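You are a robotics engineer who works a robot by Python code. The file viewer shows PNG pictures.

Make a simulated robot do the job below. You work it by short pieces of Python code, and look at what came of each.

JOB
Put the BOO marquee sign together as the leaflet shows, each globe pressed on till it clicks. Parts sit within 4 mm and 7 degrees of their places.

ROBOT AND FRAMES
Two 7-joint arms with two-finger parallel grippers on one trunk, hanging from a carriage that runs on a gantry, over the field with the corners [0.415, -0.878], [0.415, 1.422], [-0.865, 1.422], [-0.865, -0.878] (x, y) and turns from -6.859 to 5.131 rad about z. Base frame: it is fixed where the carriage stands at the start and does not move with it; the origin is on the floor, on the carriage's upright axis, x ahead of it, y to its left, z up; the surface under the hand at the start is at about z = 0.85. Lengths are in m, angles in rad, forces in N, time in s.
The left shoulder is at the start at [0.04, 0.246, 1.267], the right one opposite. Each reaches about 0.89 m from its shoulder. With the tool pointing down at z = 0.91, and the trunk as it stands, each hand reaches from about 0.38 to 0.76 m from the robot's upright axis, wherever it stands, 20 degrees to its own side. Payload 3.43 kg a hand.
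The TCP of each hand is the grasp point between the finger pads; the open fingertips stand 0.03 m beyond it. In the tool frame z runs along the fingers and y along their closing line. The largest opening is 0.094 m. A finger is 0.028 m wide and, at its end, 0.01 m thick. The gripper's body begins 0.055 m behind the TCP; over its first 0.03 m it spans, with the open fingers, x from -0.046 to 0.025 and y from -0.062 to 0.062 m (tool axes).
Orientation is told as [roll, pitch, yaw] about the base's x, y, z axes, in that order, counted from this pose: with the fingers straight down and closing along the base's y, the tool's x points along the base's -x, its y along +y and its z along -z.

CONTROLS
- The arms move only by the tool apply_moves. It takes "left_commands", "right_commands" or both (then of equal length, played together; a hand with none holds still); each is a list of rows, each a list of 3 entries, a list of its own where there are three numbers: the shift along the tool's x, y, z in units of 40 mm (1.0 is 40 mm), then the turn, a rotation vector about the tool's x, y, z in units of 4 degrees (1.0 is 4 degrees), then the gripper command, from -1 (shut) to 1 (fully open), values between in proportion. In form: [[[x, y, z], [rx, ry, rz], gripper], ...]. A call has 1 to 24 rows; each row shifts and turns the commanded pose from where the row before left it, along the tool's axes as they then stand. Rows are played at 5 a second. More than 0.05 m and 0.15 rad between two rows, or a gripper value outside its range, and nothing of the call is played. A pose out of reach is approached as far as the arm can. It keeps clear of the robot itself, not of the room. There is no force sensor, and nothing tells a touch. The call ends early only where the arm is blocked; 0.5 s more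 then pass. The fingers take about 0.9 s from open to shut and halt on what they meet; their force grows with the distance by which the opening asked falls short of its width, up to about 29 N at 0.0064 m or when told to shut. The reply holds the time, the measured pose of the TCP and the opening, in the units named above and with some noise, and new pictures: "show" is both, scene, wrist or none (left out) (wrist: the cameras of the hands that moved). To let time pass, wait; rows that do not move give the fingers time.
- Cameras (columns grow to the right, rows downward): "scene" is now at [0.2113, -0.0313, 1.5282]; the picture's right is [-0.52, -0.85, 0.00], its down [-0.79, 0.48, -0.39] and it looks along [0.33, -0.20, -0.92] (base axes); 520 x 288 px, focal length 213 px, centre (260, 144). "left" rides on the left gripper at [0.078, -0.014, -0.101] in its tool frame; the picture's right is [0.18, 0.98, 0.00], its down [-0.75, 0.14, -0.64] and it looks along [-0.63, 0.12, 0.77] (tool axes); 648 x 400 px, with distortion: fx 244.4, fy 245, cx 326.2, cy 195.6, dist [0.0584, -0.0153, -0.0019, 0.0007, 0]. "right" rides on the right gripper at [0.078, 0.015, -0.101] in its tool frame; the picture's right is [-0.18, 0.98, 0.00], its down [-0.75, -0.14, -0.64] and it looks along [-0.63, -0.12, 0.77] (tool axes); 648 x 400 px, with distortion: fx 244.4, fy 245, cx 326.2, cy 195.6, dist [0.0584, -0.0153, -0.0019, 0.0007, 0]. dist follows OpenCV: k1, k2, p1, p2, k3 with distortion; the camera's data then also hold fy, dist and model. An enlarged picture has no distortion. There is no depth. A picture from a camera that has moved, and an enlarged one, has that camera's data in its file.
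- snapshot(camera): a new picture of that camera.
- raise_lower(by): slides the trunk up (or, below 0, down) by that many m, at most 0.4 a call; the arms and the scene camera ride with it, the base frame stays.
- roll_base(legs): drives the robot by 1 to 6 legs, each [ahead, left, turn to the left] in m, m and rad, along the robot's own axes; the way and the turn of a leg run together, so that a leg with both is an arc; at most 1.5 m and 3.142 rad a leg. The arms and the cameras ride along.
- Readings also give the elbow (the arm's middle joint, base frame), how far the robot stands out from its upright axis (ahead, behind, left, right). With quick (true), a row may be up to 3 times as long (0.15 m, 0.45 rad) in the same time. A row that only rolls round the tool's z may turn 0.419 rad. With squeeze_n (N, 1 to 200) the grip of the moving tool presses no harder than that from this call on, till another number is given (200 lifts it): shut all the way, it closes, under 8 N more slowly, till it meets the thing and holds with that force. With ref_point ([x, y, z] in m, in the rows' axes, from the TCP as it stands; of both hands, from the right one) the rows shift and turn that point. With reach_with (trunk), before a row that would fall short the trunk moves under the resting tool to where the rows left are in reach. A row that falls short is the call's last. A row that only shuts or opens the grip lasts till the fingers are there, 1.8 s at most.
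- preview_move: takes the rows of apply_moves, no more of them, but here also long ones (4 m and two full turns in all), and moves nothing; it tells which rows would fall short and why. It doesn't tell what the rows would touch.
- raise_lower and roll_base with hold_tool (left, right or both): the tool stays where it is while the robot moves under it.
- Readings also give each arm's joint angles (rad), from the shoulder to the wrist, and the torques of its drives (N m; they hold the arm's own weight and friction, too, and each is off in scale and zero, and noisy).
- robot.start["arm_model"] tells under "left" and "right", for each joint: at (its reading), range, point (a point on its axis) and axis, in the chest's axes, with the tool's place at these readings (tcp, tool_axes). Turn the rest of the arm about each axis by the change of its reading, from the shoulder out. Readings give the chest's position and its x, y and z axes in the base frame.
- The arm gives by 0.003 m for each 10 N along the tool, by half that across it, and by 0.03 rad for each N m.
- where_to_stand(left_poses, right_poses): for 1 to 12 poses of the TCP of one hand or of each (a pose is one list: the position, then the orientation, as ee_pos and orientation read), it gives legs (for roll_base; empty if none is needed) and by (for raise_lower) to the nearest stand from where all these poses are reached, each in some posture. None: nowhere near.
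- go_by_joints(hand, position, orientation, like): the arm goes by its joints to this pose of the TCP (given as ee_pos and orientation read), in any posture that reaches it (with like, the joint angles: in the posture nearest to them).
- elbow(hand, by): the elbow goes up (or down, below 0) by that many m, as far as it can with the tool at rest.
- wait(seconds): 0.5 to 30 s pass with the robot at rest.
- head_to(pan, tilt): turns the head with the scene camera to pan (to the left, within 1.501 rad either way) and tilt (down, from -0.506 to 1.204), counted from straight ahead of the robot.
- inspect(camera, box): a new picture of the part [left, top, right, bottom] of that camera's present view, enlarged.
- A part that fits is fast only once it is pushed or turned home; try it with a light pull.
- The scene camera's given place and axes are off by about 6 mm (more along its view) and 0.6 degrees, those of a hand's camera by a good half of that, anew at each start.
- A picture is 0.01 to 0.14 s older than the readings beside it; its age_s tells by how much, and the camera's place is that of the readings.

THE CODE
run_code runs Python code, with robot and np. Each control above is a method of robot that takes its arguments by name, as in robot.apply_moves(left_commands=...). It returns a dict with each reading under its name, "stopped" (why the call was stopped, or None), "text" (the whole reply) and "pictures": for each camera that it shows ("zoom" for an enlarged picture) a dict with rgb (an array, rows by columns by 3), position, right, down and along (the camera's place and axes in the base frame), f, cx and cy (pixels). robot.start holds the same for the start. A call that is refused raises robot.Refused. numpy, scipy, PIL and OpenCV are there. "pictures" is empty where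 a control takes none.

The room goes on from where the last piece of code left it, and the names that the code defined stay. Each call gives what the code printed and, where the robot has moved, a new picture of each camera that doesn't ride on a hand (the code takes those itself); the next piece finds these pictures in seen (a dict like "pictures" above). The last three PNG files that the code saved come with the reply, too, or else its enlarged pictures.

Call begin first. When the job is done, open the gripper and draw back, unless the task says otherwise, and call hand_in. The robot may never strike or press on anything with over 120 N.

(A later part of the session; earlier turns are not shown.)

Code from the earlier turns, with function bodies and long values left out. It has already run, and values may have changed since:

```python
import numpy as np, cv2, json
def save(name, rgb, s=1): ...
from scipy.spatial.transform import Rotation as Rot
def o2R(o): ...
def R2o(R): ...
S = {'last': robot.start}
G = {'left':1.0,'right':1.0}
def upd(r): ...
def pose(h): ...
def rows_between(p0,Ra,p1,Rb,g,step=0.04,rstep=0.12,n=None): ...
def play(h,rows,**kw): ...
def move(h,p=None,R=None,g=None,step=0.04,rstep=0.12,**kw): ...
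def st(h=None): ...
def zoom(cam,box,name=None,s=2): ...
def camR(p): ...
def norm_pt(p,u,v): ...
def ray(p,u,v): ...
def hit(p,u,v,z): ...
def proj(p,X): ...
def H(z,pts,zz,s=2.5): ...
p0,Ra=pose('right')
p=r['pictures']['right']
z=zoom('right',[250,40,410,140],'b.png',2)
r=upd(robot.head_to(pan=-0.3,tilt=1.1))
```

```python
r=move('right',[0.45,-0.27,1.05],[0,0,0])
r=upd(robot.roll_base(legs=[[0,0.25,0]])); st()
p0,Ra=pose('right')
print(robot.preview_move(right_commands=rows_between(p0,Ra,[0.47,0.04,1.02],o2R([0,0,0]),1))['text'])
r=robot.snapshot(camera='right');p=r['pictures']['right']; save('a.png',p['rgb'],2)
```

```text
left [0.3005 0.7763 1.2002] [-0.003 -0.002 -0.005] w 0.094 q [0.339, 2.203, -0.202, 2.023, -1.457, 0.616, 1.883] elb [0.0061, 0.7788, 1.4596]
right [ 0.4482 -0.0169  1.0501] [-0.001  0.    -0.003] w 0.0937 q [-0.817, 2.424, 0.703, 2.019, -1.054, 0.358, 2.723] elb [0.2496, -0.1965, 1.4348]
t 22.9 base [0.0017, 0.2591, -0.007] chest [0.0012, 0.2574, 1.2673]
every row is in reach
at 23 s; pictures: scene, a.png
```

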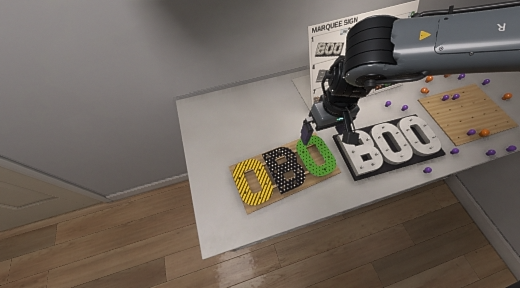

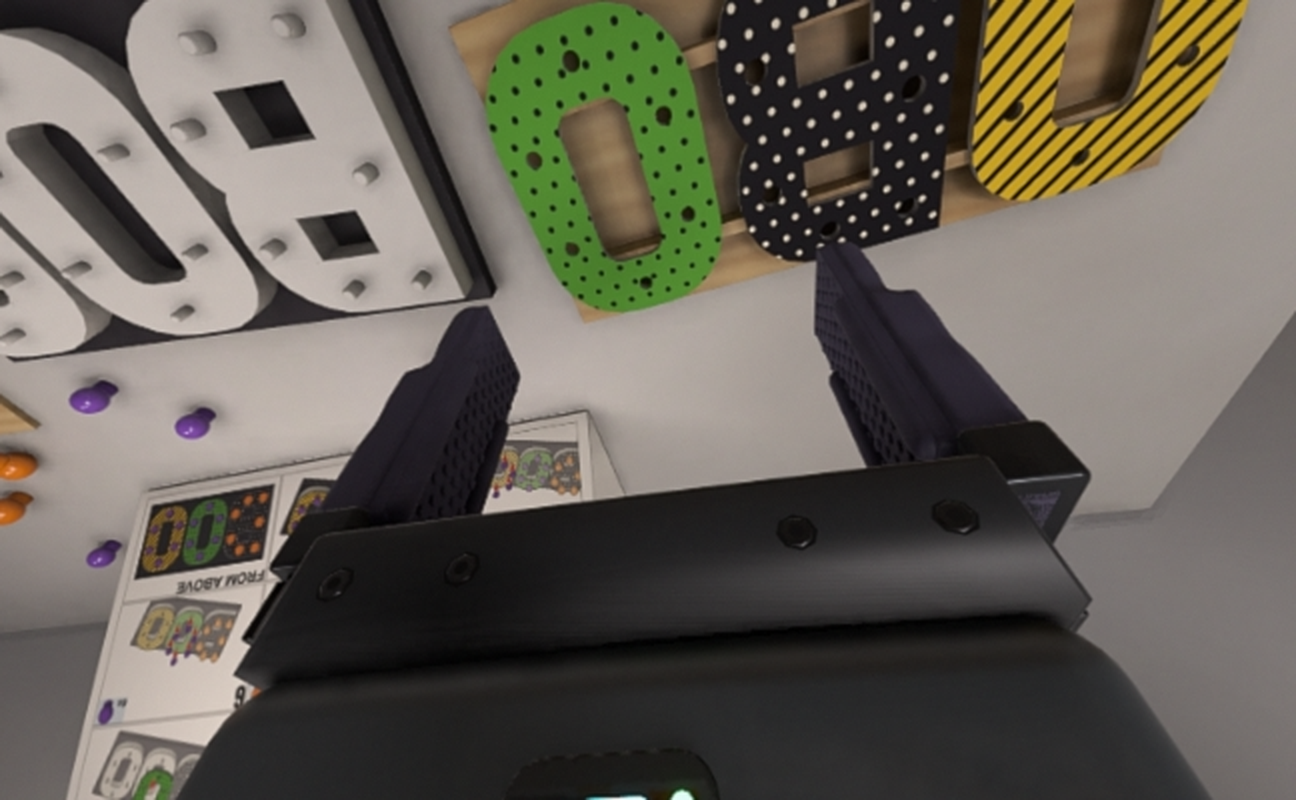

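```python
def snap(cam='right'):
    return robot.snapshot(camera=cam)['pictures'][cam]
def box_around(p,X,w):
    u,v=proj(p,np.array(X))[0]; h=w*400/648
    u=np.clip(u,w/2,648-w/2); v=np.clip(v,h/2,400-h/2)
    return [int(round(u-w/2)),int(round(v-h/2)),int(round(u+w/2)),int(round(v+h/2))]
def look(X,w=160,name=None,s=2,p=None,cam='right'):
    if p is None: p=snap(cam)
    return zoom(cam,box_around(p,X,w),name,s)
def reach_ok(h,p,R):
    p0,Ra=pose(h); R=np.array(R,float)
    if R.shape==(3,): R=o2R(R)
    d=np.linalg.norm(np.array(p)-p0); a=np.linalg.norm(Rot.from_matrix(Ra.T@R).as_rotvec())
    n=int(min(24,max(1,np.ceil(d/0.04),np.ceil(a/0.12))))
    t=robot.preview_move(**{h+'_commands':rows_between(p0,Ra,p,R,G[h],n=n)})['text']
    return t.startswith('every row is in reach'),t
def Ryaw(yaw,tilt=0,roll=0):
    # tilt: about tool y ; roll: about tool x
    return o2R([0,0,yaw])@Rot.from_euler('yx',[tilt,roll]).as_matrix()
C=np.array([0.445,-0.03,0.875])
CAL=[]
def calview(yaw,tilt,roll,dist,off=(0,0)):
    R=Ryaw(yaw,tilt,roll)
    # target sits at tool coords (off, dist)
    p=C-R@np.array([off[0],off[1],dist])
    ok,t=reach_ok('right',p,R)
    if not ok: print('skip',yaw,tilt,roll,t); return
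    move('right',p,R); upd(robot.wait(seconds=0.5))
    full=snap(); z=look(C,260,p=full)
    CAL.append(dict(z=z,full=full,pose=pose('right')))
    print(len(CAL),np.round(p,3),S['last']['right_joint angles'])
calview(0,0,0,0.10,(-0.02,0))
calview(0,0.3,0,0.11,(-0.02,0))
calview(0.8,0,0,0.10,(-0.02,0))
calview(1.57,0,0,0.10,(-0.02,0))
def montage(ims,name,cols=2,s=1):
    ims=[np.asarray(i) for i in ims]; h=max(i.shape[0] for i in ims); w=max(i.shape[1] for i in ims)
    rows=(len(ims)+cols-1)//cols; M=np.zeros((rows*h,cols*w,3),np.uint8)
    for k,i in enumerate(ims): M[k//cols*h:k//cols*h+i.shape[0],k%cols*w:k%cols*w+i.shape[1]]=i
    save(name,M,s)
montage([c['z']['rgb'] for c in CAL],'a.png')
```

```text
1 [ 0.425 -0.03   0.975] [-0.942, 2.381, 0.628, 2.07, -0.955, 0.176, 2.721]
2 [ 0.458 -0.03   0.986] [-1.08, 2.569, 0.702, 1.688, -1.129, 0.593, 2.524]
3 [ 0.431 -0.044  0.975] [-0.923, 2.374, 0.586, 2.04, -0.932, 0.19, 1.88]
4 [ 0.445 -0.05   0.975] [-0.885, 2.443, 0.487, 1.995, -0.836, 0.244, 1.094]
at 30 s; pictures: scene, a.png
```

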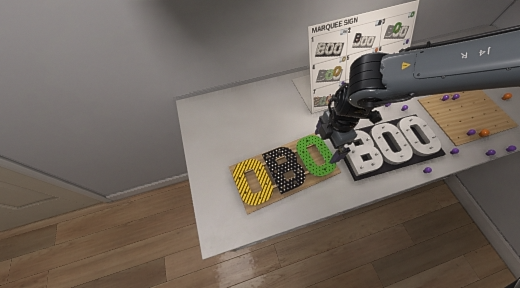

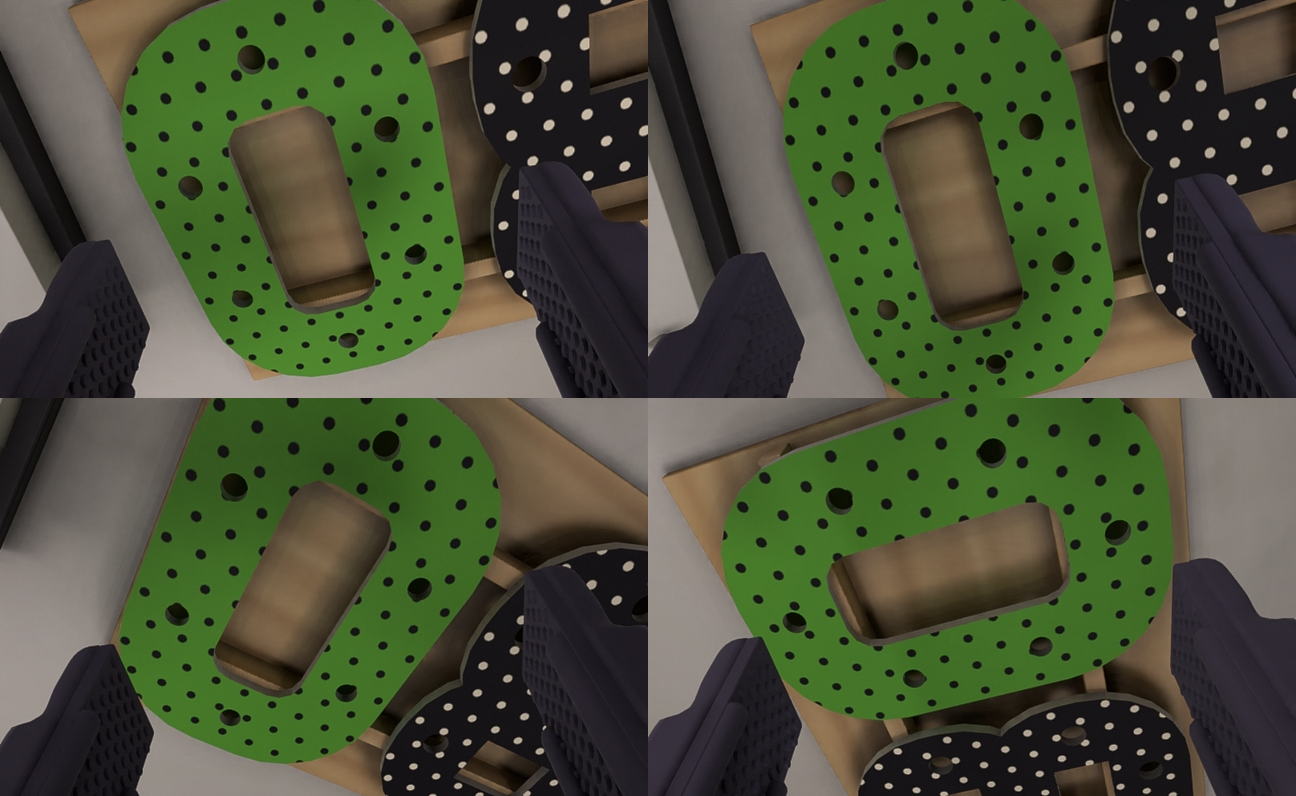

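```python
calview(1.57,0.3,0.2,0.11,(-0.02,0))
calview(2.3,0,0,0.075,(-0.01,0))
calview(3.14,0,0,0.10,(-0.01,0))
calview(3.14,0.25,-0.2,0.12,(-0.01,0.01))
calview(3.9,0,0,0.14,(-0.02,0))
calview(4.6,0,0,0.09,(0.0,0))
calview(3.14,0,0,0.07,(0.0,0))
calview(1.57,0,0,0.07,(0.01,0))
calview(0.3,0,0,0.07,(0.0,0))
calview(0.3,0,0,0.16,(-0.03,0.02))
montage([c['z']['rgb'] for c in CAL[4:]],'a.png',cols=3,s=0.7)
```

```text
5 [ 0.423 -0.017  0.984] [-1.033, 2.564, 0.773, 2.176, -1.216, -0.112, 1.485]
6 [ 0.452 -0.037  0.95 ] [-1.063, 2.395, 0.674, 1.936, -0.953, 0.161, 0.34]
7 [ 0.455 -0.03   0.975] [-0.955, 2.454, 0.593, 1.96, -0.895, 0.241, -0.452]
8 [0.425 0.003 0.989] [-0.965, 2.543, 0.731, 2.225, -1.082, -0.14, -0.143]
9 [ 0.46  -0.016  1.015] [-0.89, 2.461, 0.665, 1.976, -0.979, 0.302, -1.176]
10 [ 0.445 -0.03   0.965] [-0.944, 2.475, 0.55, 1.99, -0.852, 0.225, -1.881]
11 [ 0.445 -0.03   0.945] [-1.093, 2.384, 0.707, 1.955, -0.969, 0.138, -0.483]
12 [ 0.445 -0.02   0.945] [-1.107, 2.407, 0.728, 1.958, -0.979, 0.131, 1.115]
13 [ 0.445 -0.03   0.945] [-1.096, 2.372, 0.726, 1.958, -0.993, 0.136, 2.354]
14 [ 0.422 -0.058  1.035] [-0.831, 2.246, 0.716, 2.086, -1.154, 0.26, 2.323]
at 55 s; pictures: scene, a.png
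```

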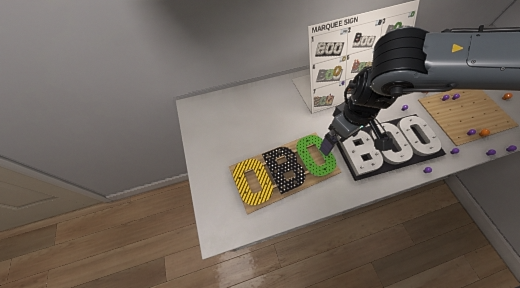

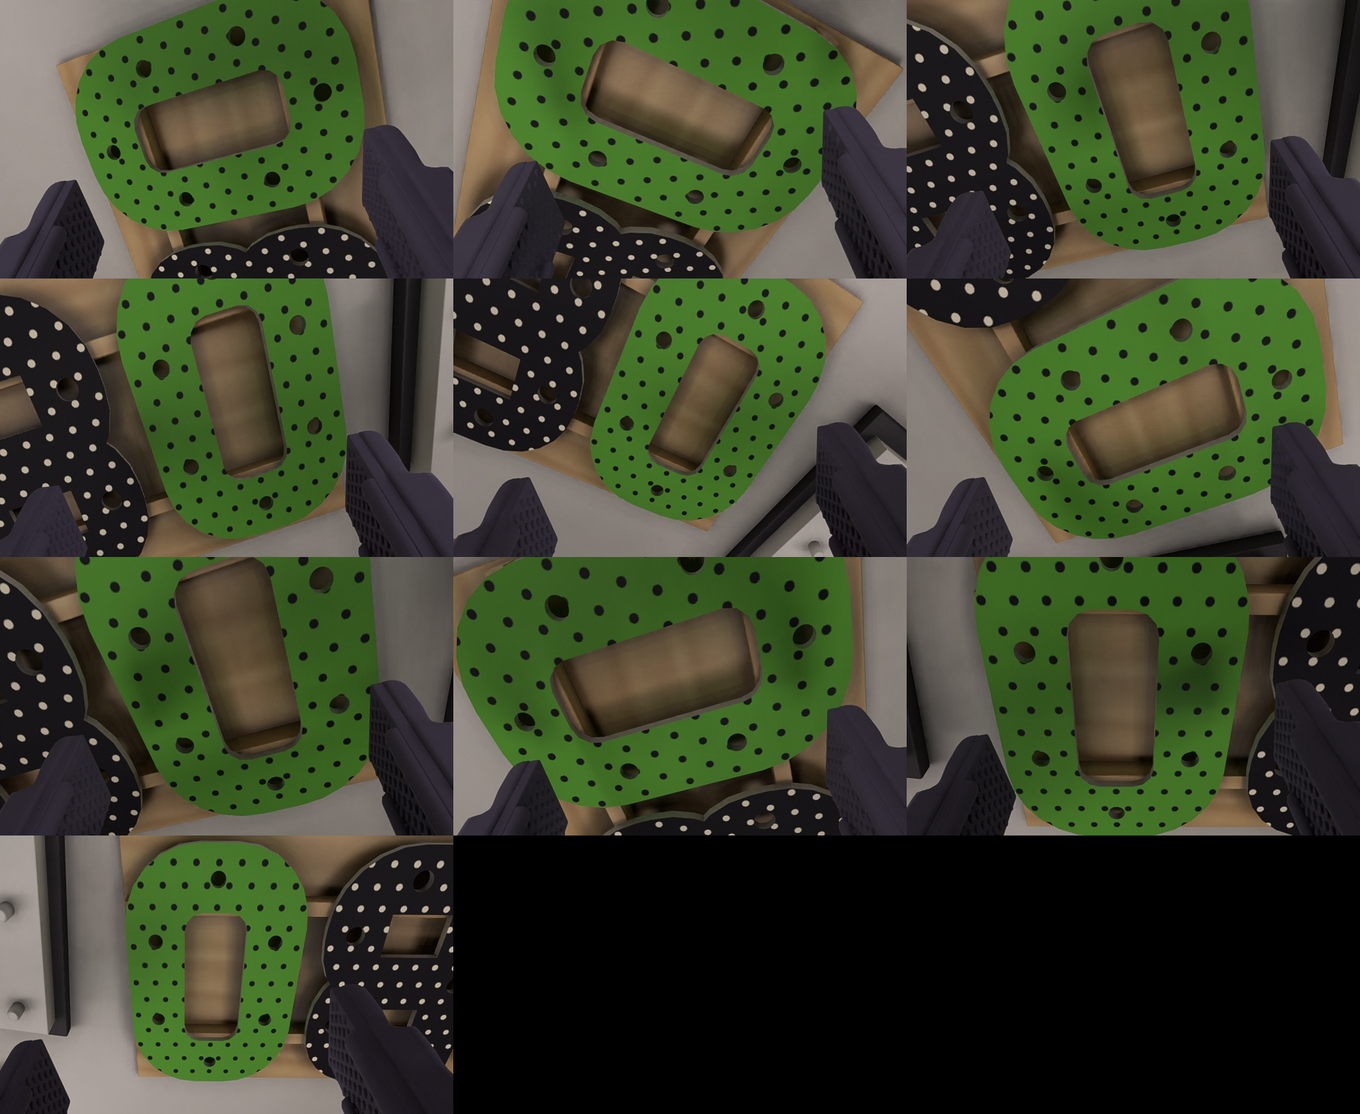

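```python
from scipy import ndimage as ndi
from scipy.optimize import least_squares
def greenness(rgb):
    f=rgb.astype(float); return f[...,1]-0.5*(f[...,0]+f[...,2])
def green_blobs(z,zz):
    g=cv2.GaussianBlur(greenness(z['rgb']),(0,0),0.7)
    loc=ndi.maximum_filter(ndi.median_filter(g,5),31)
    m=(g>0.5*np.maximum(loc,30))
    lab,n=ndi.label(~m); out=[]
    for i,sl in enumerate(ndi.find_objects(lab)):
        if sl[0].start==0 or sl[1].start==0 or sl[0].stop==m.shape[0] or sl[1].stop==m.shape[1]: continue
        mm=(lab[sl]==i+1); a=mm.sum()
        if a<12 or a>1500: continue
        ys,xs=np.nonzero(mm); u=xs.mean()+sl[1].start; v=ys.mean()+sl[0].start
        P=hit(z,u,v,zz); J=np.linalg.norm(np.cross(hit(z,u+1,v,zz)-P,hit(z,u,v+1,zz)-P))
        out.append((u,v,2*np.sqrt(a*J/np.pi),*P[:2]))
    return np.array(out)
for c in CAL:
    c['b']=green_blobs(c['z'],0.875)
    h=c['b'][c['b'][:,2]>0.0055]
    print(len(c['b']),np.round(np.median(c['b'][:,2])*1000,2),np.round(h[np.argsort(h[:,3])][:,2:]*1000,1).tolist())
```

```text
76 3.38 [[8.4, 395.7, -44.6], [8.5, 425.4, -5.7], [8.4, 432.7, -76.4], [8.4, 475.5, -0.5], [8.3, 482.9, -71.2], [8.3, 512.6, -32.3]]
75 3.39 [[8.3, 395.4, -44.5], [8.5, 424.9, -5.5], [8.5, 432.6, -76.2], [8.5, 475.0, -0.1], [8.4, 482.7, -70.7], [8.3, 512.3, -31.8]]
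73 3.41 [[8.4, 394.6, -42.9], [8.5, 424.5, -3.8], [8.5, 432.0, -74.9], [8.4, 474.9, 1.5], [8.4, 482.5, -69.6], [8.3, 512.3, -30.6]]
76 3.39 [[8.2, 394.0, -43.1], [8.4, 423.5, -4.3], [8.5, 431.1, -74.7], [8.4, 473.5, 1.2], [8.5, 481.2, -69.3], [8.3, 510.7, -30.4]]
76 3.4 [[8.4, 394.9, -43.9], [8.4, 424.5, -5.0], [8.4, 432.0, -75.6], [8.4, 474.5, 0.3], [8.3, 482.0, -70.3], [8.3, 511.7, -31.4]]
65 3.44 [[8.2, 392.4, -45.3], [8.5, 421.9, -6.4], [8.6, 429.5, -77.0], [8.5, 472.1, -1.0], [8.5, 509.2, -32.7]]
64 3.41 [[8.2, 392.7, -43.5], [8.5, 422.2, -4.6], [8.5, 429.8, -75.3], [8.6, 472.4, 0.7], [8.5, 479.9, -69.9]]
66 3.41 [[8.2, 393.1, -44.3], [8.5, 422.7, -5.4], [8.5, 430.3, -76.1], [8.6, 473.0, -0.1], [8.5, 480.6, -70.8]]
74 3.34 [[8.2, 394.3, -44.6], [8.4, 423.9, -6.0], [8.4, 431.4, -76.3], [8.4, 473.8, -0.8], [8.4, 481.3, -71.0], [8.4, 510.8, -32.4]]
72 3.43 [[8.4, 393.9, -45.9], [8.6, 423.6, -6.9], [8.6, 431.2, -77.7], [8.6, 474.0, -1.5], [8.5, 481.5, -72.3], [8.5, 511.3, -33.4]]
56 3.46 [[8.3, 394.3, -45.1], [8.6, 423.8, -6.2], [8.6, 431.6, -76.9], [8.6, 474.0, -0.8], [8.6, 481.8, -71.5]]
67 3.52 [[8.5, 394.5, -42.8], [8.6, 424.4, -3.5], [8.6, 475.1, 1.9], [8.6, 482.5, -69.5], [8.6, 512.6, -30.2]]
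72 3.47 [[8.6, 424.8, -5.1], [8.6, 432.3, -76.0], [8.5, 475.0, 0.2], [8.4, 482.5, -70.7], [8.4, 512.3, -31.7]]
77 3.29 [[8.2, 394.9, -44.8], [8.4, 424.4, -6.0], [8.4, 432.0, -76.6], [8.3, 474.4, -0.7], [8.3, 482.1, -71.3], [8.2, 511.6, -32.4]]
at 55 s; pictures: none, as the robot has not moved
```

```python
def rigid2d(A,B,scale=False):
    ca,cb=A.mean(0),B.mean(0); a=(A-ca)@[1,1j]; b=(B-cb)@[1,1j]
    k=(np.conj(a)*b).sum()/(abs(a)**2).sum()
    if not scale: k/=abs(k)
    M=np.array([[k.real,-k.imag],[k.imag,k.real]]); return M,cb-M@ca
ref=CAL[13]['b']; refH=ref[ref[:,2]>0.0055][:,3:]; refD=ref[(ref[:,2]<0.0037)&(ref[:,2]>0.003)][:,3:]
obs=[]
for k,c in enumerate(CAL):
    b=c['b']; h=b[b[:,2]>0.0055][:,3:]
    idx=np.argmin(np.linalg.norm(h[:,None]-refH[None],axis=2),1)
    M,t=rigid2d(h,refH[idx],True)
    for row in b[(b[:,2]<0.0038)&(b[:,2]>0.003)]:
        d=np.linalg.norm(M@row[3:]+t-refD,axis=1); j=d.argmin()
        if d[j]<0.0012: obs.append((k,j,row[0],row[1]))
obs=np.array(obs); print(len(obs),len(refD))
DELTA={'right':np.zeros(6)}
def corr(p,d=None,cam='right'):
    if d is None: d=DELTA[cam]
    R=camR(p); U,_,Vt=np.linalg.svd(R); R=U@Vt
    R2=R@Rot.from_rotvec(d[3:6]).as_matrix(); q=dict(p)
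    q['position']=np.array(p['position'])+R@d[:3]; q['right'],q['down'],q['along']=R2.T
    if len(d)>6:
        q['f']=p['f']*(1+d[6])
        if 'fy' in p: q['fy']=p['fy']*(1+d[6])
    return q
def res(x,nd=6):
    d=x[:nd]; pl=x[nd:nd+3]; XY=x[nd+3:].reshape(-1,2)
    X=np.c_[XY,pl[0]+(XY-C[:2])@pl[1:]]
    out=[]
    for k,c in enumerate(CAL):
        o=obs[obs[:,0]==k]
        out.append((proj(corr(c['z'],d),X[o[:,1].astype(int)])-o[:,2:]).ravel())
    return np.concatenate(out)
for nd in (6,7):
    x0=np.r_[np.zeros(nd),0.875,0,0,refD.ravel()]
    s=least_squares(res,x0,args=(nd,),loss='soft_l1',f_scale=1.0,x_scale=0.001)
    e=res(s.x,nd).reshape(-1,2)
    print(nd,'delta mm',s.x[:3]*1000,'deg',np.degrees(s.x[3:6]),s.x[6:nd],'plane',s.x[nd:nd+3],'rms',np.sqrt((e**2).mean()))
    print([np.round(e[obs[:,0]==k].mean(0),2).tolist() for k in range(len(CAL))])
    if nd==6: s6=s
```

```text
827 64
6 delta mm [-0.2811  0.6994 -4.074 ] deg [ 0.0904 -0.5863  2.0262] [] plane [ 0.8761 -0.0022  0.0008] rms 1.6138792168433858
[[1.08, -0.49], [0.21, -0.24], [-1.43, -0.42], [-0.48, -0.67], [1.15, 0.2], [-4.83, 2.02], [2.43, -1.92], [-0.23, -1.58], [-0.15, 2.16], [-0.29, -0.03], [-0.95, 3.62], [1.01, -1.53], [0.12, 1.12], [-0.12, 0.46]]
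7 delta mm [-0.0339  0.2263 -2.414 ] deg [-0.1093 -0.6778  2.0871] [-0.0134] plane [ 0.8763 -0.0016  0.0005] rms 1.6046204310764192
[[1.14, -0.55], [0.32, -0.32], [-1.31, -0.43], [-0.41, -0.69], [1.17, 0.16], [-4.89, 1.97], [2.38, -1.88], [-0.33, -1.55], [-0.05, 2.26], [-0.26, 0.07], [-1.04, 3.67], [0.86, -1.45], [0.06, 1.08], [-0.24, 0.57]]
at 55 s; pictures: none, as the robot has not moved
```

```python
nV=len(CAL)
def res2(x):
    D=x[:6*nV].reshape(nV,6); XY=x[6*nV:].reshape(-1,2); X=np.c_[XY,np.full(len(XY),0.876)]
    out=[]
    for k,c in enumerate(CAL):
        o=obs[obs[:,0]==k]
        out.append((proj(corr(c['z'],D[k]),X[o[:,1].astype(int)])-o[:,2:]).ravel())
    out.append((XY-s6.x[9:].reshape(-1,2)).ravel()*100)
    return np.concatenate(out)
s2=least_squares(res2,np.r_[np.tile(s6.x[:6],nV),s6.x[9:]],loss='soft_l1',f_scale=0.5,x_scale=0.001)
e=res2(s2.x)[:2*len(obs)]; print('rms',np.sqrt((e**2).mean()))
D=s2.x[:6*nV].reshape(nV,6); XY=s2.x[6*nV:].reshape(-1,2)
dd=np.sort(np.linalg.norm(XY[:,None]-XY[None],axis=2),1)[:,1:4]; print(np.round(np.sort(dd.ravel())[::8]*1000,2))
for k,c in enumerate(CAL):
    p,R=c['pose']; Rc=camR(c['z'])
    print(k,np.round(R2o(R),2),'dpos cam',np.round(D[k,:3]*1000,1),'drot tool',np.round(np.degrees(R.T@Rc@D[k,3:]),2),'drot world',np.round(np.degrees(Rc@D[k,3:]),2),'mount',np.round(R.T@(c['z']['position']-p)*1000,1))
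```

```text
rms 0.07185838562639461
[12.3  12.3  12.31 12.31 12.32 12.32 12.32 12.33 12.33 12.33 12.85 12.85 12.85 12.86 12.86 12.86 12.86 12.86 12.87 12.87 12.88 12.88 12.88 21.66]
0 [-0.  0. -0.] dpos cam [ 3.   0.1 -4.8] drot tool [-0.08 -0.07  1.94] drot world [ 0.08 -0.07 -1.94] mount [  78.3   16.3 -101.8]
1 [0.  0.3 0. ] dpos cam [ 0.4  1.  -3.9] drot tool [-0.79  0.05  2.04] drot world [ 0.15  0.05 -2.19] mount [  79.2   15.7 -102.6]
2 [-0.  -0.   0.8] dpos cam [ 2.  -0.4 -3.4] drot tool [-0.1  -0.11  1.98] drot world [ 0.15 -0.   -1.98] mount [  78.9   16.  -102.6]
3 [ 0.   -0.    1.58] dpos cam [ 2.4  0.1 -5. ] drot tool [-0.15 -0.1   2.14] drot world [ 0.1   0.16 -2.14] mount [  76.5   14.9 -101.5]
4 [-0.21  0.3   1.5 ] dpos cam [ 1.1  2.5 -4.1] drot tool [-0.69  0.36  1.95] drot world [ 0.06  0.08 -2.1 ] mount [  78.4   14.1 -101.7]
5 [0.   0.01 2.3 ] dpos cam [ 1.   0.5 -3.7] drot tool [-0.02 -0.09  2.07] drot world [ 0.05  0.07 -2.07] mount [  77.7   16.3 -102.5]
6 [-0.    0.    3.14] dpos cam [ 3.1 -0.3 -4.9] drot tool [-0.17 -0.08  2.01] drot world [-0.17  0.09 -2.01] mount [  76.9   13.1 -101.7]
7 [ 0.2   0.24 -3.09] dpos cam [-0.1 -2.  -4.5] drot tool [-0.69 -0.53  1.87] drot world [-0.22  0.13 -2.05] mount [  77.9   13.9 -104. ]
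8 [ 0.01  0.01 -2.39] dpos cam [ 2.6  1.2 -5.6] drot tool [-0.17 -0.13  1.97] drot world [-0.19 -0.03 -1.97] mount [  78.4   14.6 -101.1]
9 [-0.01 -0.   -1.68] dpos cam [ 2.4 -0.2 -3.5] drot tool [-0.09 -0.11  2.06] drot world [-0.13 -0.08 -2.06] mount [  78.1   13.2 -102.8]
10 [-0.    0.    3.14] dpos cam [ 1.7  0.9 -3. ] drot tool [-0.2  -0.12  2.13] drot world [-0.2   0.13 -2.13] mount [  79.3   14.8 -102.3]
11 [-0.    0.    1.57] dpos cam [ 2.2 -0.8 -2.6] drot tool [-0.15 -0.09  2.01] drot world [ 0.09  0.14 -2.01] mount [  77.9   15.5 -104.2]
12 [0.   0.01 0.3 ] dpos cam [ 2.1  0.3 -3.4] drot tool [-0.12 -0.08  1.99] drot world [ 0.13 -0.05 -1.99] mount [  77.8   14.8 -101.6]
13 [-0.01 -0.    0.3 ] dpos cam [ 2.8  0.2 -5.4] drot tool [-0.2  -0.18  2.09] drot world [ 0.25 -0.12 -2.09] mount [  77.8   14.5 -103.7]
at 55 s; pictures: none, as the robot has not moved
```

```python
TRUE=[corr(c['z'],D[k]) for k,c in enumerate(CAL)]
c0=np.array([*XY.mean(0),0.876])
def gauge(x,k):
    Rg=Rot.from_rotvec(x[9:12]).as_matrix()
    return c0+x[6:9]+(1+x[12])*Rg@(TRUE[k]['position']-c0), Rg@camR(TRUE[k])
Rm0=np.array([[-0.18,0.98,0],[-0.75,-0.14,-0.64],[-0.63,-0.12,0.77]]).T; U,_,Vt=np.linalg.svd(Rm0); Rm0=U@Vt
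pm0=np.array([0.078,0.015,-0.101])
def res3(x,src):
    out=[]
    for k,c in enumerate(CAL):
        pt,Rt=gauge(x,k)
        if src=='cam': q=corr(c['z'],x[:6]); p,R=q['position'],camR(q)
        else:
            a,Ra=c['pose']; p=a+Ra@(pm0+x[:3]); R=Ra@Rm0@Rot.from_rotvec(x[3:6]).as_matrix()
        out.append(np.r_[(pt-p)*1000,Rot.from_matrix(Rt@R.T).as_rotvec()*200])
    return np.concatenate(out)
for src in ('cam','tcp'):
    s=least_squares(res3,np.zeros(13),args=(src,),x_scale=0.001)
    print(src,s.x[:3]*1000,np.degrees(s.x[3:6]),'gauge',s.x[6:9]*1000,np.degrees(s.x[9:12]),s.x[12])
    print(np.round(res3(s.x,src).reshape(-1,6),2))
```

```text
cam [-0.7971 -0.6621  0.2078] [-0.0654  0.126   0.0923] gauge [0.0848 0.2705 0.8099] [0.0104 0.0103 2.0519] -0.022620317345595036
[[-0.34  0.22  0.47 -0.18  0.12  0.35]
 [ 0.12 -0.13 -0.08  0.06  0.54 -0.35]
 [ 0.43 -0.48 -0.92 -0.01 -0.08  0.21]
 [ 0.18 -0.48  0.64  0.05  0.12 -0.33]
 [-0.61  0.1   0.27 -0.11 -0.17 -0.11]
 [ 0.76  1.21  0.51  0.31 -0.31 -0.1 ]
 [ 0.59 -0.89  0.32 -0.08  0.03  0.12]
 [ 0.55 -0.43 -0.73 -0.25  0.17  0.14]
 [-0.4   0.05  0.9  -0.06  0.03  0.24]
 [ 0.21  0.1  -0.44 -0.04  0.19 -0.07]
 [-1.05  0.56  0.33 -0.18  0.15 -0.31]
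 [-0.71 -0.28 -1.07  0.    0.05  0.11]
 [ 0.12  0.04  0.2  -0.08  0.05  0.18]
 [ 0.14  0.4  -0.39  0.36 -0.21 -0.17]]
tcp [ 0.4301 -0.7484  1.4225] [-0.1507  0.0297  0.3444] gauge [ 0.5951 -0.2069 -1.1837] [ 0.0246 -0.0265  1.8679] -0.023997338426826696
[[-0.17  1.29 -0.22  0.31  0.04  0.13]
 [ 0.09  0.12  0.33 -0.04  0.23 -0.02]
 [-0.63 -0.66 -0.79 -0.09 -0.27  0.23]
 [ 0.4   0.59 -0.34 -0.24 -0.14 -0.31]
 [ 0.26 -0.21 -0.31 -0.13  0.14  0.15]
 [-0.3  -0.11  0.6   0.39 -0.02 -0.  ]
 [-0.18  0.13 -0.37  0.05  0.19  0.06]
 [ 0.07  0.67  0.45  0.07 -0.38  0.11]
 [ 0.13 -0.24 -0.48 -0.25  0.14 -0.21]
 [-0.84 -0.27  0.02  0.32  0.16  0.09]
 [ 0.62 -0.09  0.33 -0.16  0.12 -0.13]
 [-1.05 -0.67  0.69 -0.2   0.22 -0.25]
 [ 0.83 -0.38 -0.64  0.16 -0.41  0.13]
 [ 0.78 -0.16  0.72  0.14 -0.04  0.06]]
at 55 s; pictures: none, as the robot has not moved
```

```python
sc_=least_squares(res3,np.zeros(13),args=('cam',),x_scale=0.001); st_=least_squares(res3,np.zeros(13),args=('tcp',),x_scale=0.001)
DELTA['right']=sc_.x[:6].copy()
# mount of the corrected camera in the hand frame
PM=np.mean([c['pose'][1].T@(corr(c['z'])['position']-c['pose'][0]) for c in CAL],0)
RM=Rot.from_matrix([c['pose'][1].T@camR(corr(c['z'])) for c in CAL]).mean().as_matrix()
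print(PM*1000); print(RM)
# green dot model in world
Rg=Rot.from_rotvec(sc_.x[9:12]).as_matrix()
GD=c0+sc_.x[6:9]+(1+sc_.x[12])*(np.c_[XY,np.full(len(XY),0.876)]-c0)@Rg.T
print(GD.mean(0))
def setcam(z,p,R):
    q=dict(z); q['position']=p+R@PM; q['right'],q['down'],q['along']=(R@RM).T; return q
def hand_from_cam(q):
    R=camR(q)@RM.T; return q['position']-R@PM,R
def best(z):
    p1,R1=hand_from_cam(corr(z)); p2,R2=pose('right')
    return setcam(z,(p1+p2)/2,Rot.from_matrix([R1,R2]).mean().as_matrix())
def pnp_refine(z,X,uv):
    s=least_squares(lambda d:(proj(corr(z,d),X)-uv).ravel(),np.zeros(6),x_scale=0.001,loss='soft_l1',f_scale=0.3)
    return corr(z,s.x),np.sqrt((s.fun**2).mean())
def true_green():
    z=best(look(C,260)); b=green_blobs(z,GD[:,2].mean()); b=b[(b[:,2]<0.0038)&(b[:,2]>0.003)]
    d=np.linalg.norm(b[:,None,3:]-GD[None,:,:2],axis=2); j=d.argmin(1); ok=d.min(1)<0.003
    q,e=pnp_refine(z,GD[j[ok]],b[ok,:2]); return hand_from_cam(q)
def rel(h,d=(0,0,0),rv=(0,0,0),n=1,g=None,extra=0,**kw):
    # world-frame shift d and world-frame rotation rv of the commanded pose
    p,R=pose(h)
    if g is not None: G[h]=g
    rows=rows_between(p,R,p+np.array(d,float),Rot.from_rotvec(np.array(rv,float)).as_matrix()@R,G[h],n=n)
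    rows+= [[[0,0,0],[0,0,0],G[h]]]*extra
    return play(h,rows,**kw)
move('right',[0.43,-0.03,0.95],[0,0,0]); upd(robot.wait(seconds=0.5))
p_prev,Rp=true_green(); print(p_prev,R2o(Rp),pose('right')[0])
for d in [(0,0,0),(.5,0,0),(.5,0,0),(.5,0,0),(-.5,0,0),(-.5,0,0),(-.5,0,0),(0,.5,0),(0,.5,0),(0,-1,0),(0,0,-2),(0,0,-2),(0,0,4),(0,0,-10),(0,0,10)]:
    rel('right',np.array(d)/1000); p,R=true_green()
    print(d,np.round((p-p_prev)*1000,2),np.round(R2o(R),4),'read-true',np.round((pose('right')[0]-p)*1000,2)); p_prev=p
```

```text
[  78.5919   14.1243 -101.8599]
[[-0.1839 -0.7522 -0.6328]
 [ 0.9829 -0.1429 -0.1158]
 [-0.0033 -0.6433  0.7656]]
[ 0.4455 -0.0383  0.8768]
[ 0.4295 -0.0281  0.9505] [0.0069 0.0008 0.006 ] [ 0.4316 -0.0276  0.95  ]
(0, 0, 0) [-0.01  0.06  0.01] [0.0069 0.0008 0.0064] read-true [ 2.12  0.45 -0.36]
(0.5, 0, 0) [0.02 0.01 0.06] [0.0066 0.001  0.0064] read-true [ 2.1   0.44 -0.42]
(0.5, 0, 0) [ 1.03 -0.43  0.07] [0.0069 0.0003 0.0064] read-true [ 0.27 -1.03 -0.59]
(0.5, 0, 0) [ 0.94 -0.26 -0.04] [0.0069 0.0006 0.0066] read-true [ 2.34 -1.27 -0.05]
(-0.5, 0, 0) [-0.9  -0.38 -0.14] [0.0061 0.0008 0.0064] read-true [ 1.64  0.61 -0.41]
(-0.5, 0, 0) [0.07 0.16 0.01] [0.0066 0.0007 0.0064] read-true [ 1.57  0.56 -0.42]
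(-0.5, 0, 0) [-0.98  0.35 -0.06] [0.0069 0.0011 0.0065] read-true [ 1.25  0.11 -0.46]
(0, 0.5, 0) [ 0.06 -0.03  0.04] [0.0064 0.0005 0.0065] read-true [ 1.19  0.13 -0.4 ]
(0, 0.5, 0) [-1.06  0.37 -0.11] [0.0065 0.0008 0.0065] read-true [ 0.05 -0.63 -0.1 ]
(0, -1, 0) [ 0.1  -0.09  0.11] [0.0069 0.001  0.0064] read-true [ 0.04 -0.55 -0.11]
(0, 0, -2) [ 0.77 -0.36 -1.57] [0.0069 0.001  0.0064] read-true [ 0.17 -0.09  0.16]
(0, 0, -2) [-0.13  0.05 -2.67] [0.0069 0.0013 0.0065] read-true [ 0.9  -0.24 -0.87]
(0, 0, 4) [ 0.09 -0.03  4.13] [0.0072 0.001  0.0065] read-true [-0.09 -0.21  1.  ]
(0, 0, -10) [  0.03  -0.12 -10.44] [0.0065 0.0012 0.0067] read-true [0.68 0.21 1.44]
(0, 0, 10) [ 1.32 -0.54  9.96] [ 0.0069 -0.0011  0.0062] read-true [ 1.06  0.04 -0.21]
at 63 s; pictures: scene, 147_zoom.png, 150_zoom.png, 153_zoom.png
```

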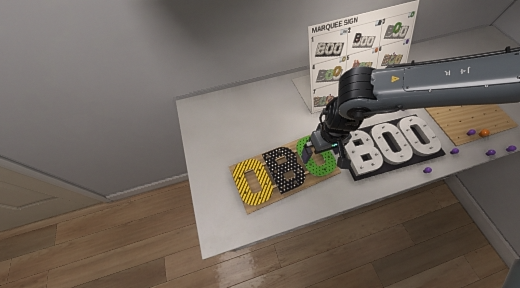

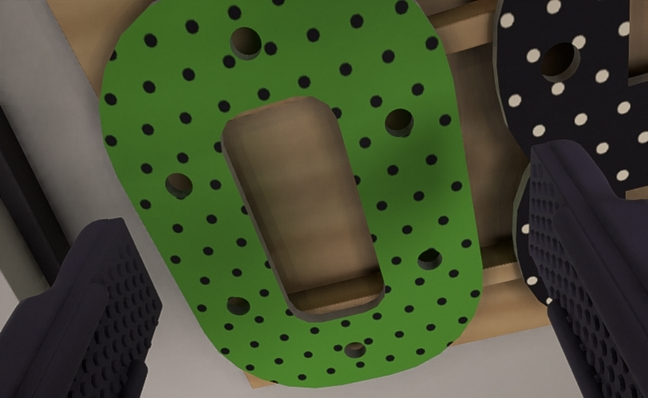

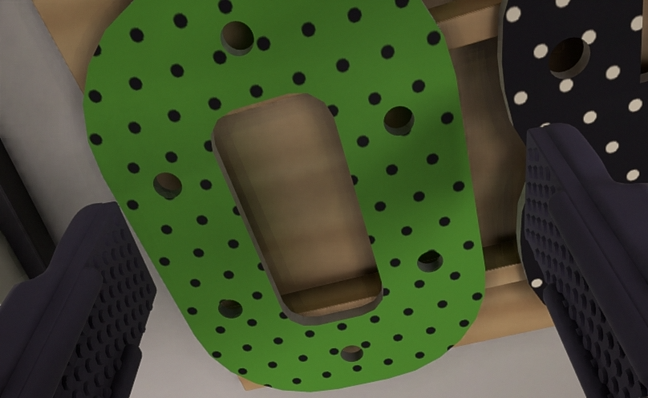

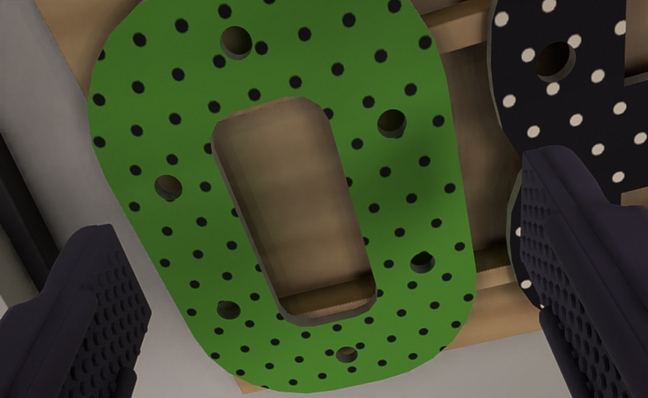

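```python
move('right',[0.45,0.02,1.0],[0,0,0])
def grip(h,g,n=1,**kw):
    G[h]=g; return play(h,[[[0,0,0],[0,0,0],float(g)]]*n,**kw)
FZ={}
ims=[]
for g in (1,0,-0.5,-1):
    grip('right',g,2); w=S['last']['right_gripper_width']; print(g,w)
    z=zoom('right',[216,100,436,236]); FZ[g]=(z,w); ims.append(z['rgb'])
montage(ims,'a.png')
sc=snap('scene'); u,v=proj(sc,pose('right')[0])[0]
z=zoom('scene',[u-45,v-30,u+45,v+20],'b.png')
```

```text
1 0.0937
0 0.0472
-0.5 0.0232
-1 0.0
at 68 s; pictures: scene, a.png, b.png
```

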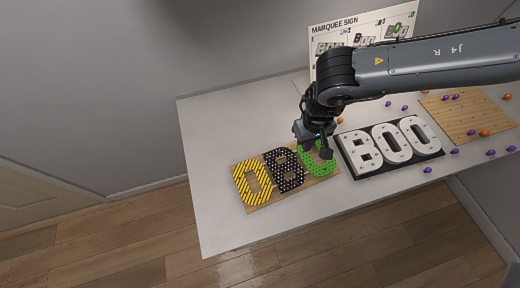

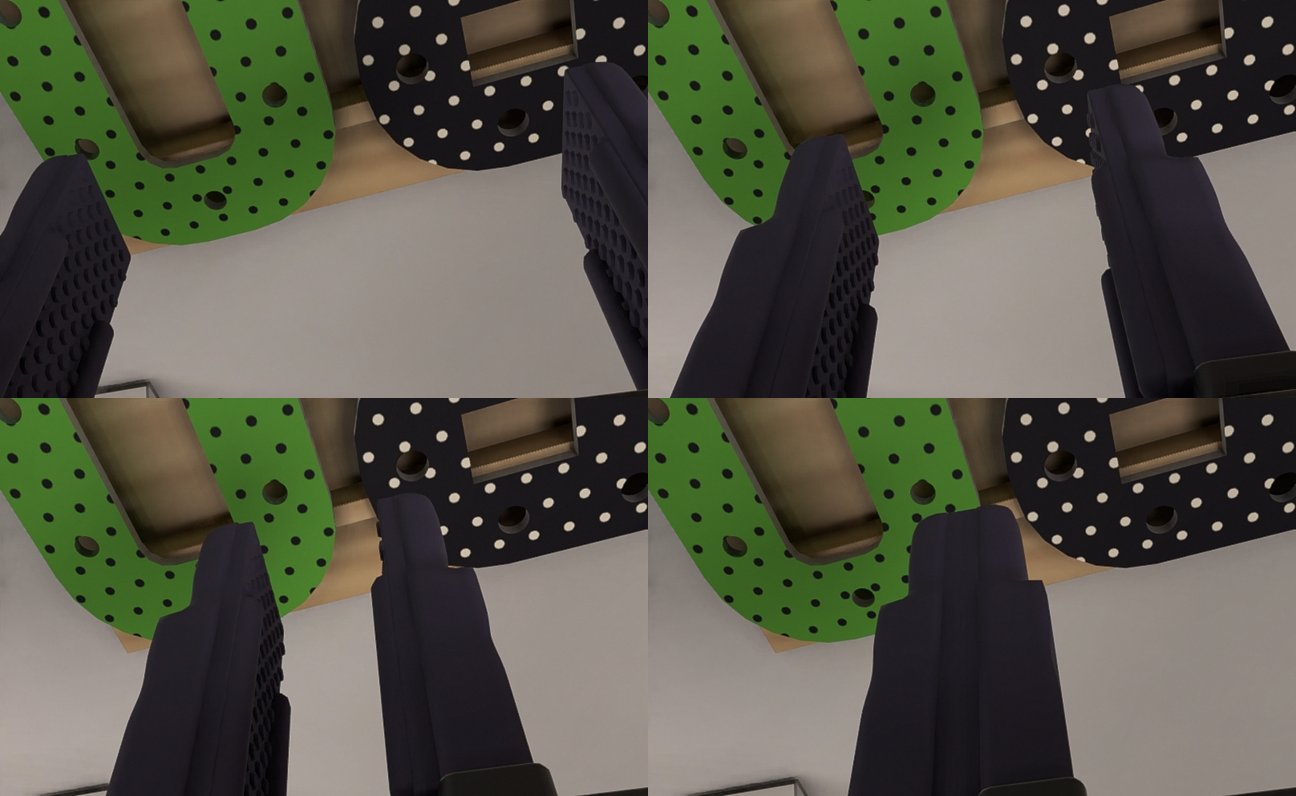

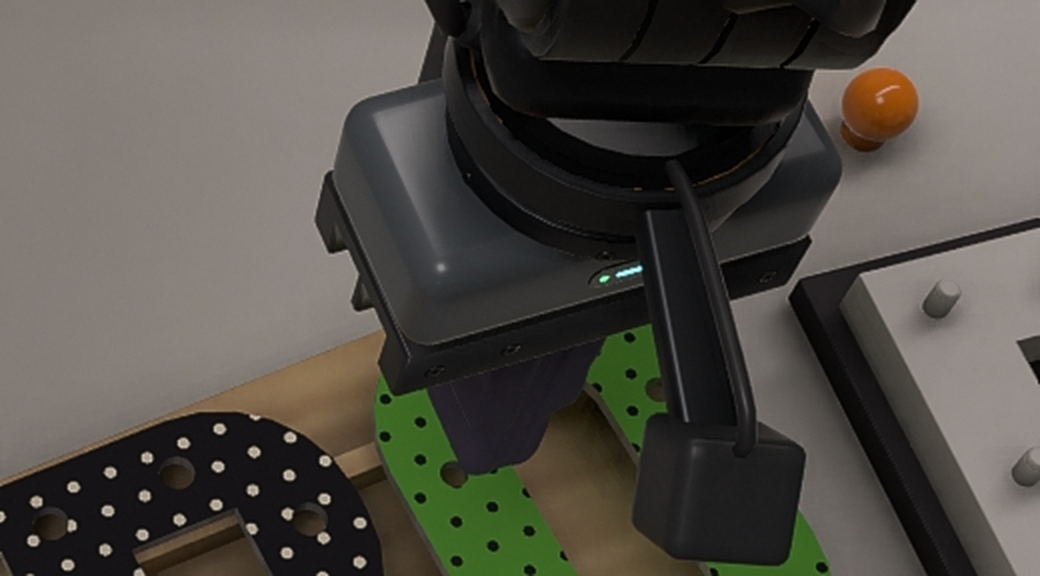

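```python
I3=np.eye(3)
def inhand(z): return setcam(z,np.zeros(3),I3)
def hit_ax(p,u,v,ax,val):
    o,d=ray(p,u,v); return o+d*(val-o[ax])/d[ax]
z,w=FZ[1]; zh=inhand(z)
for (u,v,s) in [(85,153,-1),(130,258,-1),(564,68,1),(563,195,1)]:
    print(hit_ax(zh,u,v,1,s*w/2)*1000, hit_ax(zh,u,v,2,0.03)*1000)
z,w=FZ[0]; zh=inhand(z)
for (u,v,s) in [(194,135,-1),(231,238,-1),(440,91,1)]:
    print(hit_ax(zh,u,v,1,s*w/2)*1000, hit_ax(zh,u,v,2,0.03)*1000)
z,w=FZ[-1]; zh=inhand(z)
for (u,v) in [(275,119),(327,110),(357,110),(262,200),(233,207),(379,182),(394,183)]:
    print(hit_ax(zh,u,v,2,0.03)*1000, hit_ax(zh,u,v,0,0.014)*1000)
r=upd(robot.head_to(pan=0.9,tilt=0.8))
sc=snap('scene'); u,v=proj(sc,pose('left')[0])[0]; print(u,v)
z=zoom('scene',[u-45,v-30,u+45,v+20],'b.png')
r=upd(robot.head_to(pan=-0.3,tilt=1.1))
```

```text
[ 14.1495 -46.85    26.5755] [ 12.4312 -48.4758  30.    ]
[-12.3289 -46.85    25.2039] [-15.7608 -49.1515  30.    ]
[16.8811 46.85   22.0297] [12.911  48.9554 30.    ]
[-9.5758 46.85   20.1599] [-16.6859  49.4891  30.    ]
[ 14.61   -23.6     25.3148] [ 12.2529 -24.9898  30.    ]
[-12.252  -23.6     26.7841] [-14.5229 -24.543   30.    ]
[22.0614 23.6    11.0689] [12.5848 25.1885 30.    ]
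[12.6921 -7.9262 30.    ] [14.     -7.4886 27.3831]
[12.6953  2.7057 30.    ] [14.      2.9317 27.3893]
[11.5858  8.5827 30.    ] [14.      8.7824 25.2491]
[ -5.7723 -15.1447  30.    ] [14.     -8.285  -0.9037]
[ -6.3778 -21.8504  30.    ] [ 14.     -13.2228  -1.6232]
[-5.9464 10.5957 30.    ] [14.     11.4282 -1.1118]
[-6.7952 13.7257 30.    ] [14.     13.8228 -2.1132]
175.60058715133658 125.87763245925248
at 72 s; pictures: scene, b.png
```

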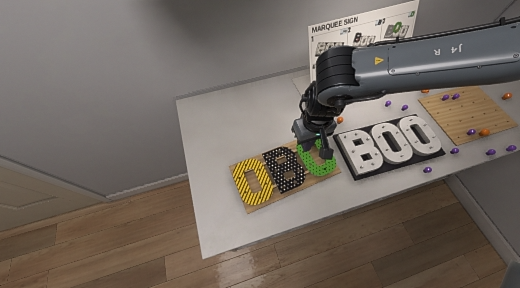

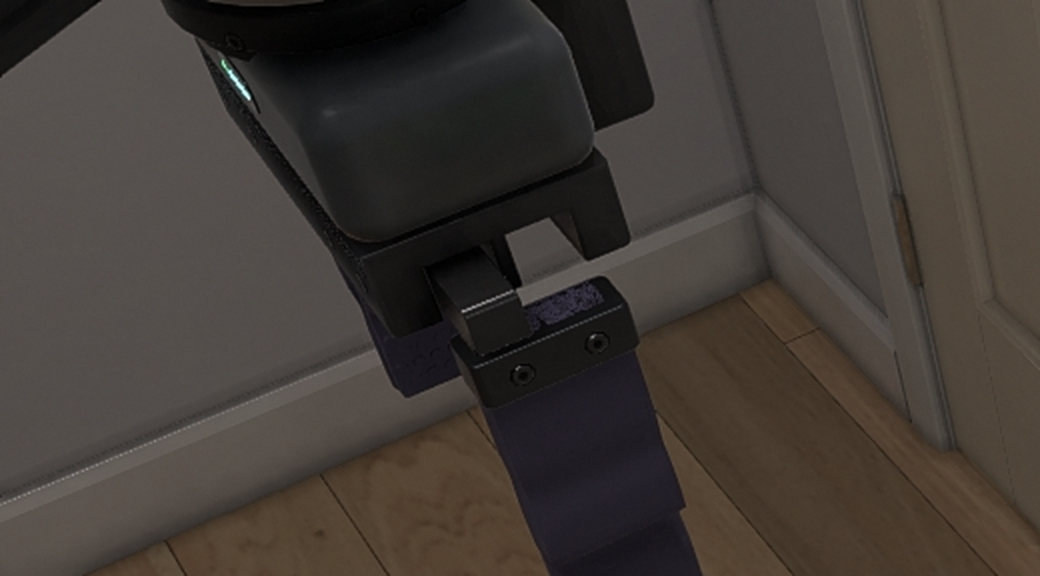

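```python
grip('right',1)
def rectify(z,zz,xr,yr,res=0.0002):
    # top view: up = +x, right = -y
    xs=np.arange(xr[1],xr[0],-res); ys=np.arange(yr[1],yr[0],-res)
    Xg,Yg=np.meshgrid(xs,ys,indexing='ij')
    uv=proj(z,np.c_[Xg.ravel(),Yg.ravel(),np.full(Xg.size,zz)]).astype(np.float32)
    return cv2.remap(z['rgb'],uv[:,0].reshape(Xg.shape),uv[:,1].reshape(Xg.shape),cv2.INTER_CUBIC)
SV={}
def survey(name,X,yaw,dist=0.1,off=(-0.02,0),w=260,tilt=0):
    R=Ryaw(yaw,tilt); p=np.array(X)-R@np.array([off[0],off[1],dist])
    ok,t=reach_ok('right',p,R)
    if not ok: print('skip',name,t); return
    move('right',p,R); z=best(look(X,w)); SV.setdefault(name,[]).append(z); return z
for yaw in (0,np.pi):
    seq=[('Y',[0.425,0.195,0.877]),('Bp',[0.435,0.08,0.877]),('B',[0.418,-0.19,0.885]),('O1',[0.413,-0.30,0.885]),('O2',[0.41,-0.412,0.885])]
    for n,X in (seq if yaw==0 else seq[::-1]):
        survey(n,X,yaw,0.115,w=290)
montage([z['rgb'] for n in ('B','O1','O2') for z in SV.get(n,[])],'a.png')
montage([z['rgb'] for n in ('Y','Bp') for z in SV.get(n,[])],'b.png')
st('right')
```

```text
skip Y right hand would fall short: row 3, 4, 5 (row 3: joint 1, 2 at its end (1 is at the shoulder); short by 0.038 m and 0.0 rad; another posture of the arm reaches the last pose; with reach_with the robot looks for a place from which the rows are in reach)
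skip O2 right hand would fall short: row 13, 14, 15, 16, 17, 18, 19, 20, 21, 22, 23, 24 (row 13: joint 1, 5, 7 at its end (1 is at the shoulder); short by 0.001 m and 0.07 rad; another posture of the arm reaches the last pose; with reach_with the robot looks for a place from which the rows are in reach)
skip O1 right hand would fall short: row 12, 13, 14, 15, 16, 17, 18, 19, 20, 21, 22, 23, 24 (row 12: joint 5, 7 at its end (1 is at the shoulder); short by 0.006 m and 0.122 rad; another posture of the arm reaches the last pose; with reach_with the robot looks for a place from which the rows are in reach)
skip B right hand would fall short: row 11, 12, 13, 14, 15, 16, 17, 18, 19, 20, 21, 22, 23, 24 (row 11: joint 5, 7 at its end (1 is at the shoulder); short by 0.011 m and 0.14 rad; another posture of the arm reaches the last pose; with reach_with the robot looks for a place from which the rows are in reach)
skip Bp right hand would fall short: row 9, 10, 11, 12, 13, 14, 15, 16, 17, 18, 19, 20, 21, 22, 23, 24 (row 9: joint 1, 5, 7 at its end (1 is at the shoulder); short by 0.02 m and 0.122 rad; another posture of the arm reaches the last pose; with reach_with the robot looks for a place from which the rows are in reach)
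skip Y right hand would fall short: row 8, 9, 10, 11, 12, 13, 14, 15, 16, 17, 18, 19, 20, 21, 22, 23, 24 (row 8: joint 5, 7 at its end (1 is at the shoulder); short by 0.015 m and 0.07 rad; another posture of the arm reaches the last pose; with reach_with the robot looks for a place from which the rows are in reach)
right [ 0.3891 -0.4096  1.0006] [-0.001  0.002 -0.004] w 0.094 q [-0.579, 1.916, 0.148, 1.351, -1.183, 0.375, 1.553] elb [0.1264, -0.3092, 1.3522]
t 78.3 base [-0.003, 0.255, -0.005] chest [0.0002, 0.2569, 1.2693]
at 78 s; pictures: scene, a.png, b.png
```

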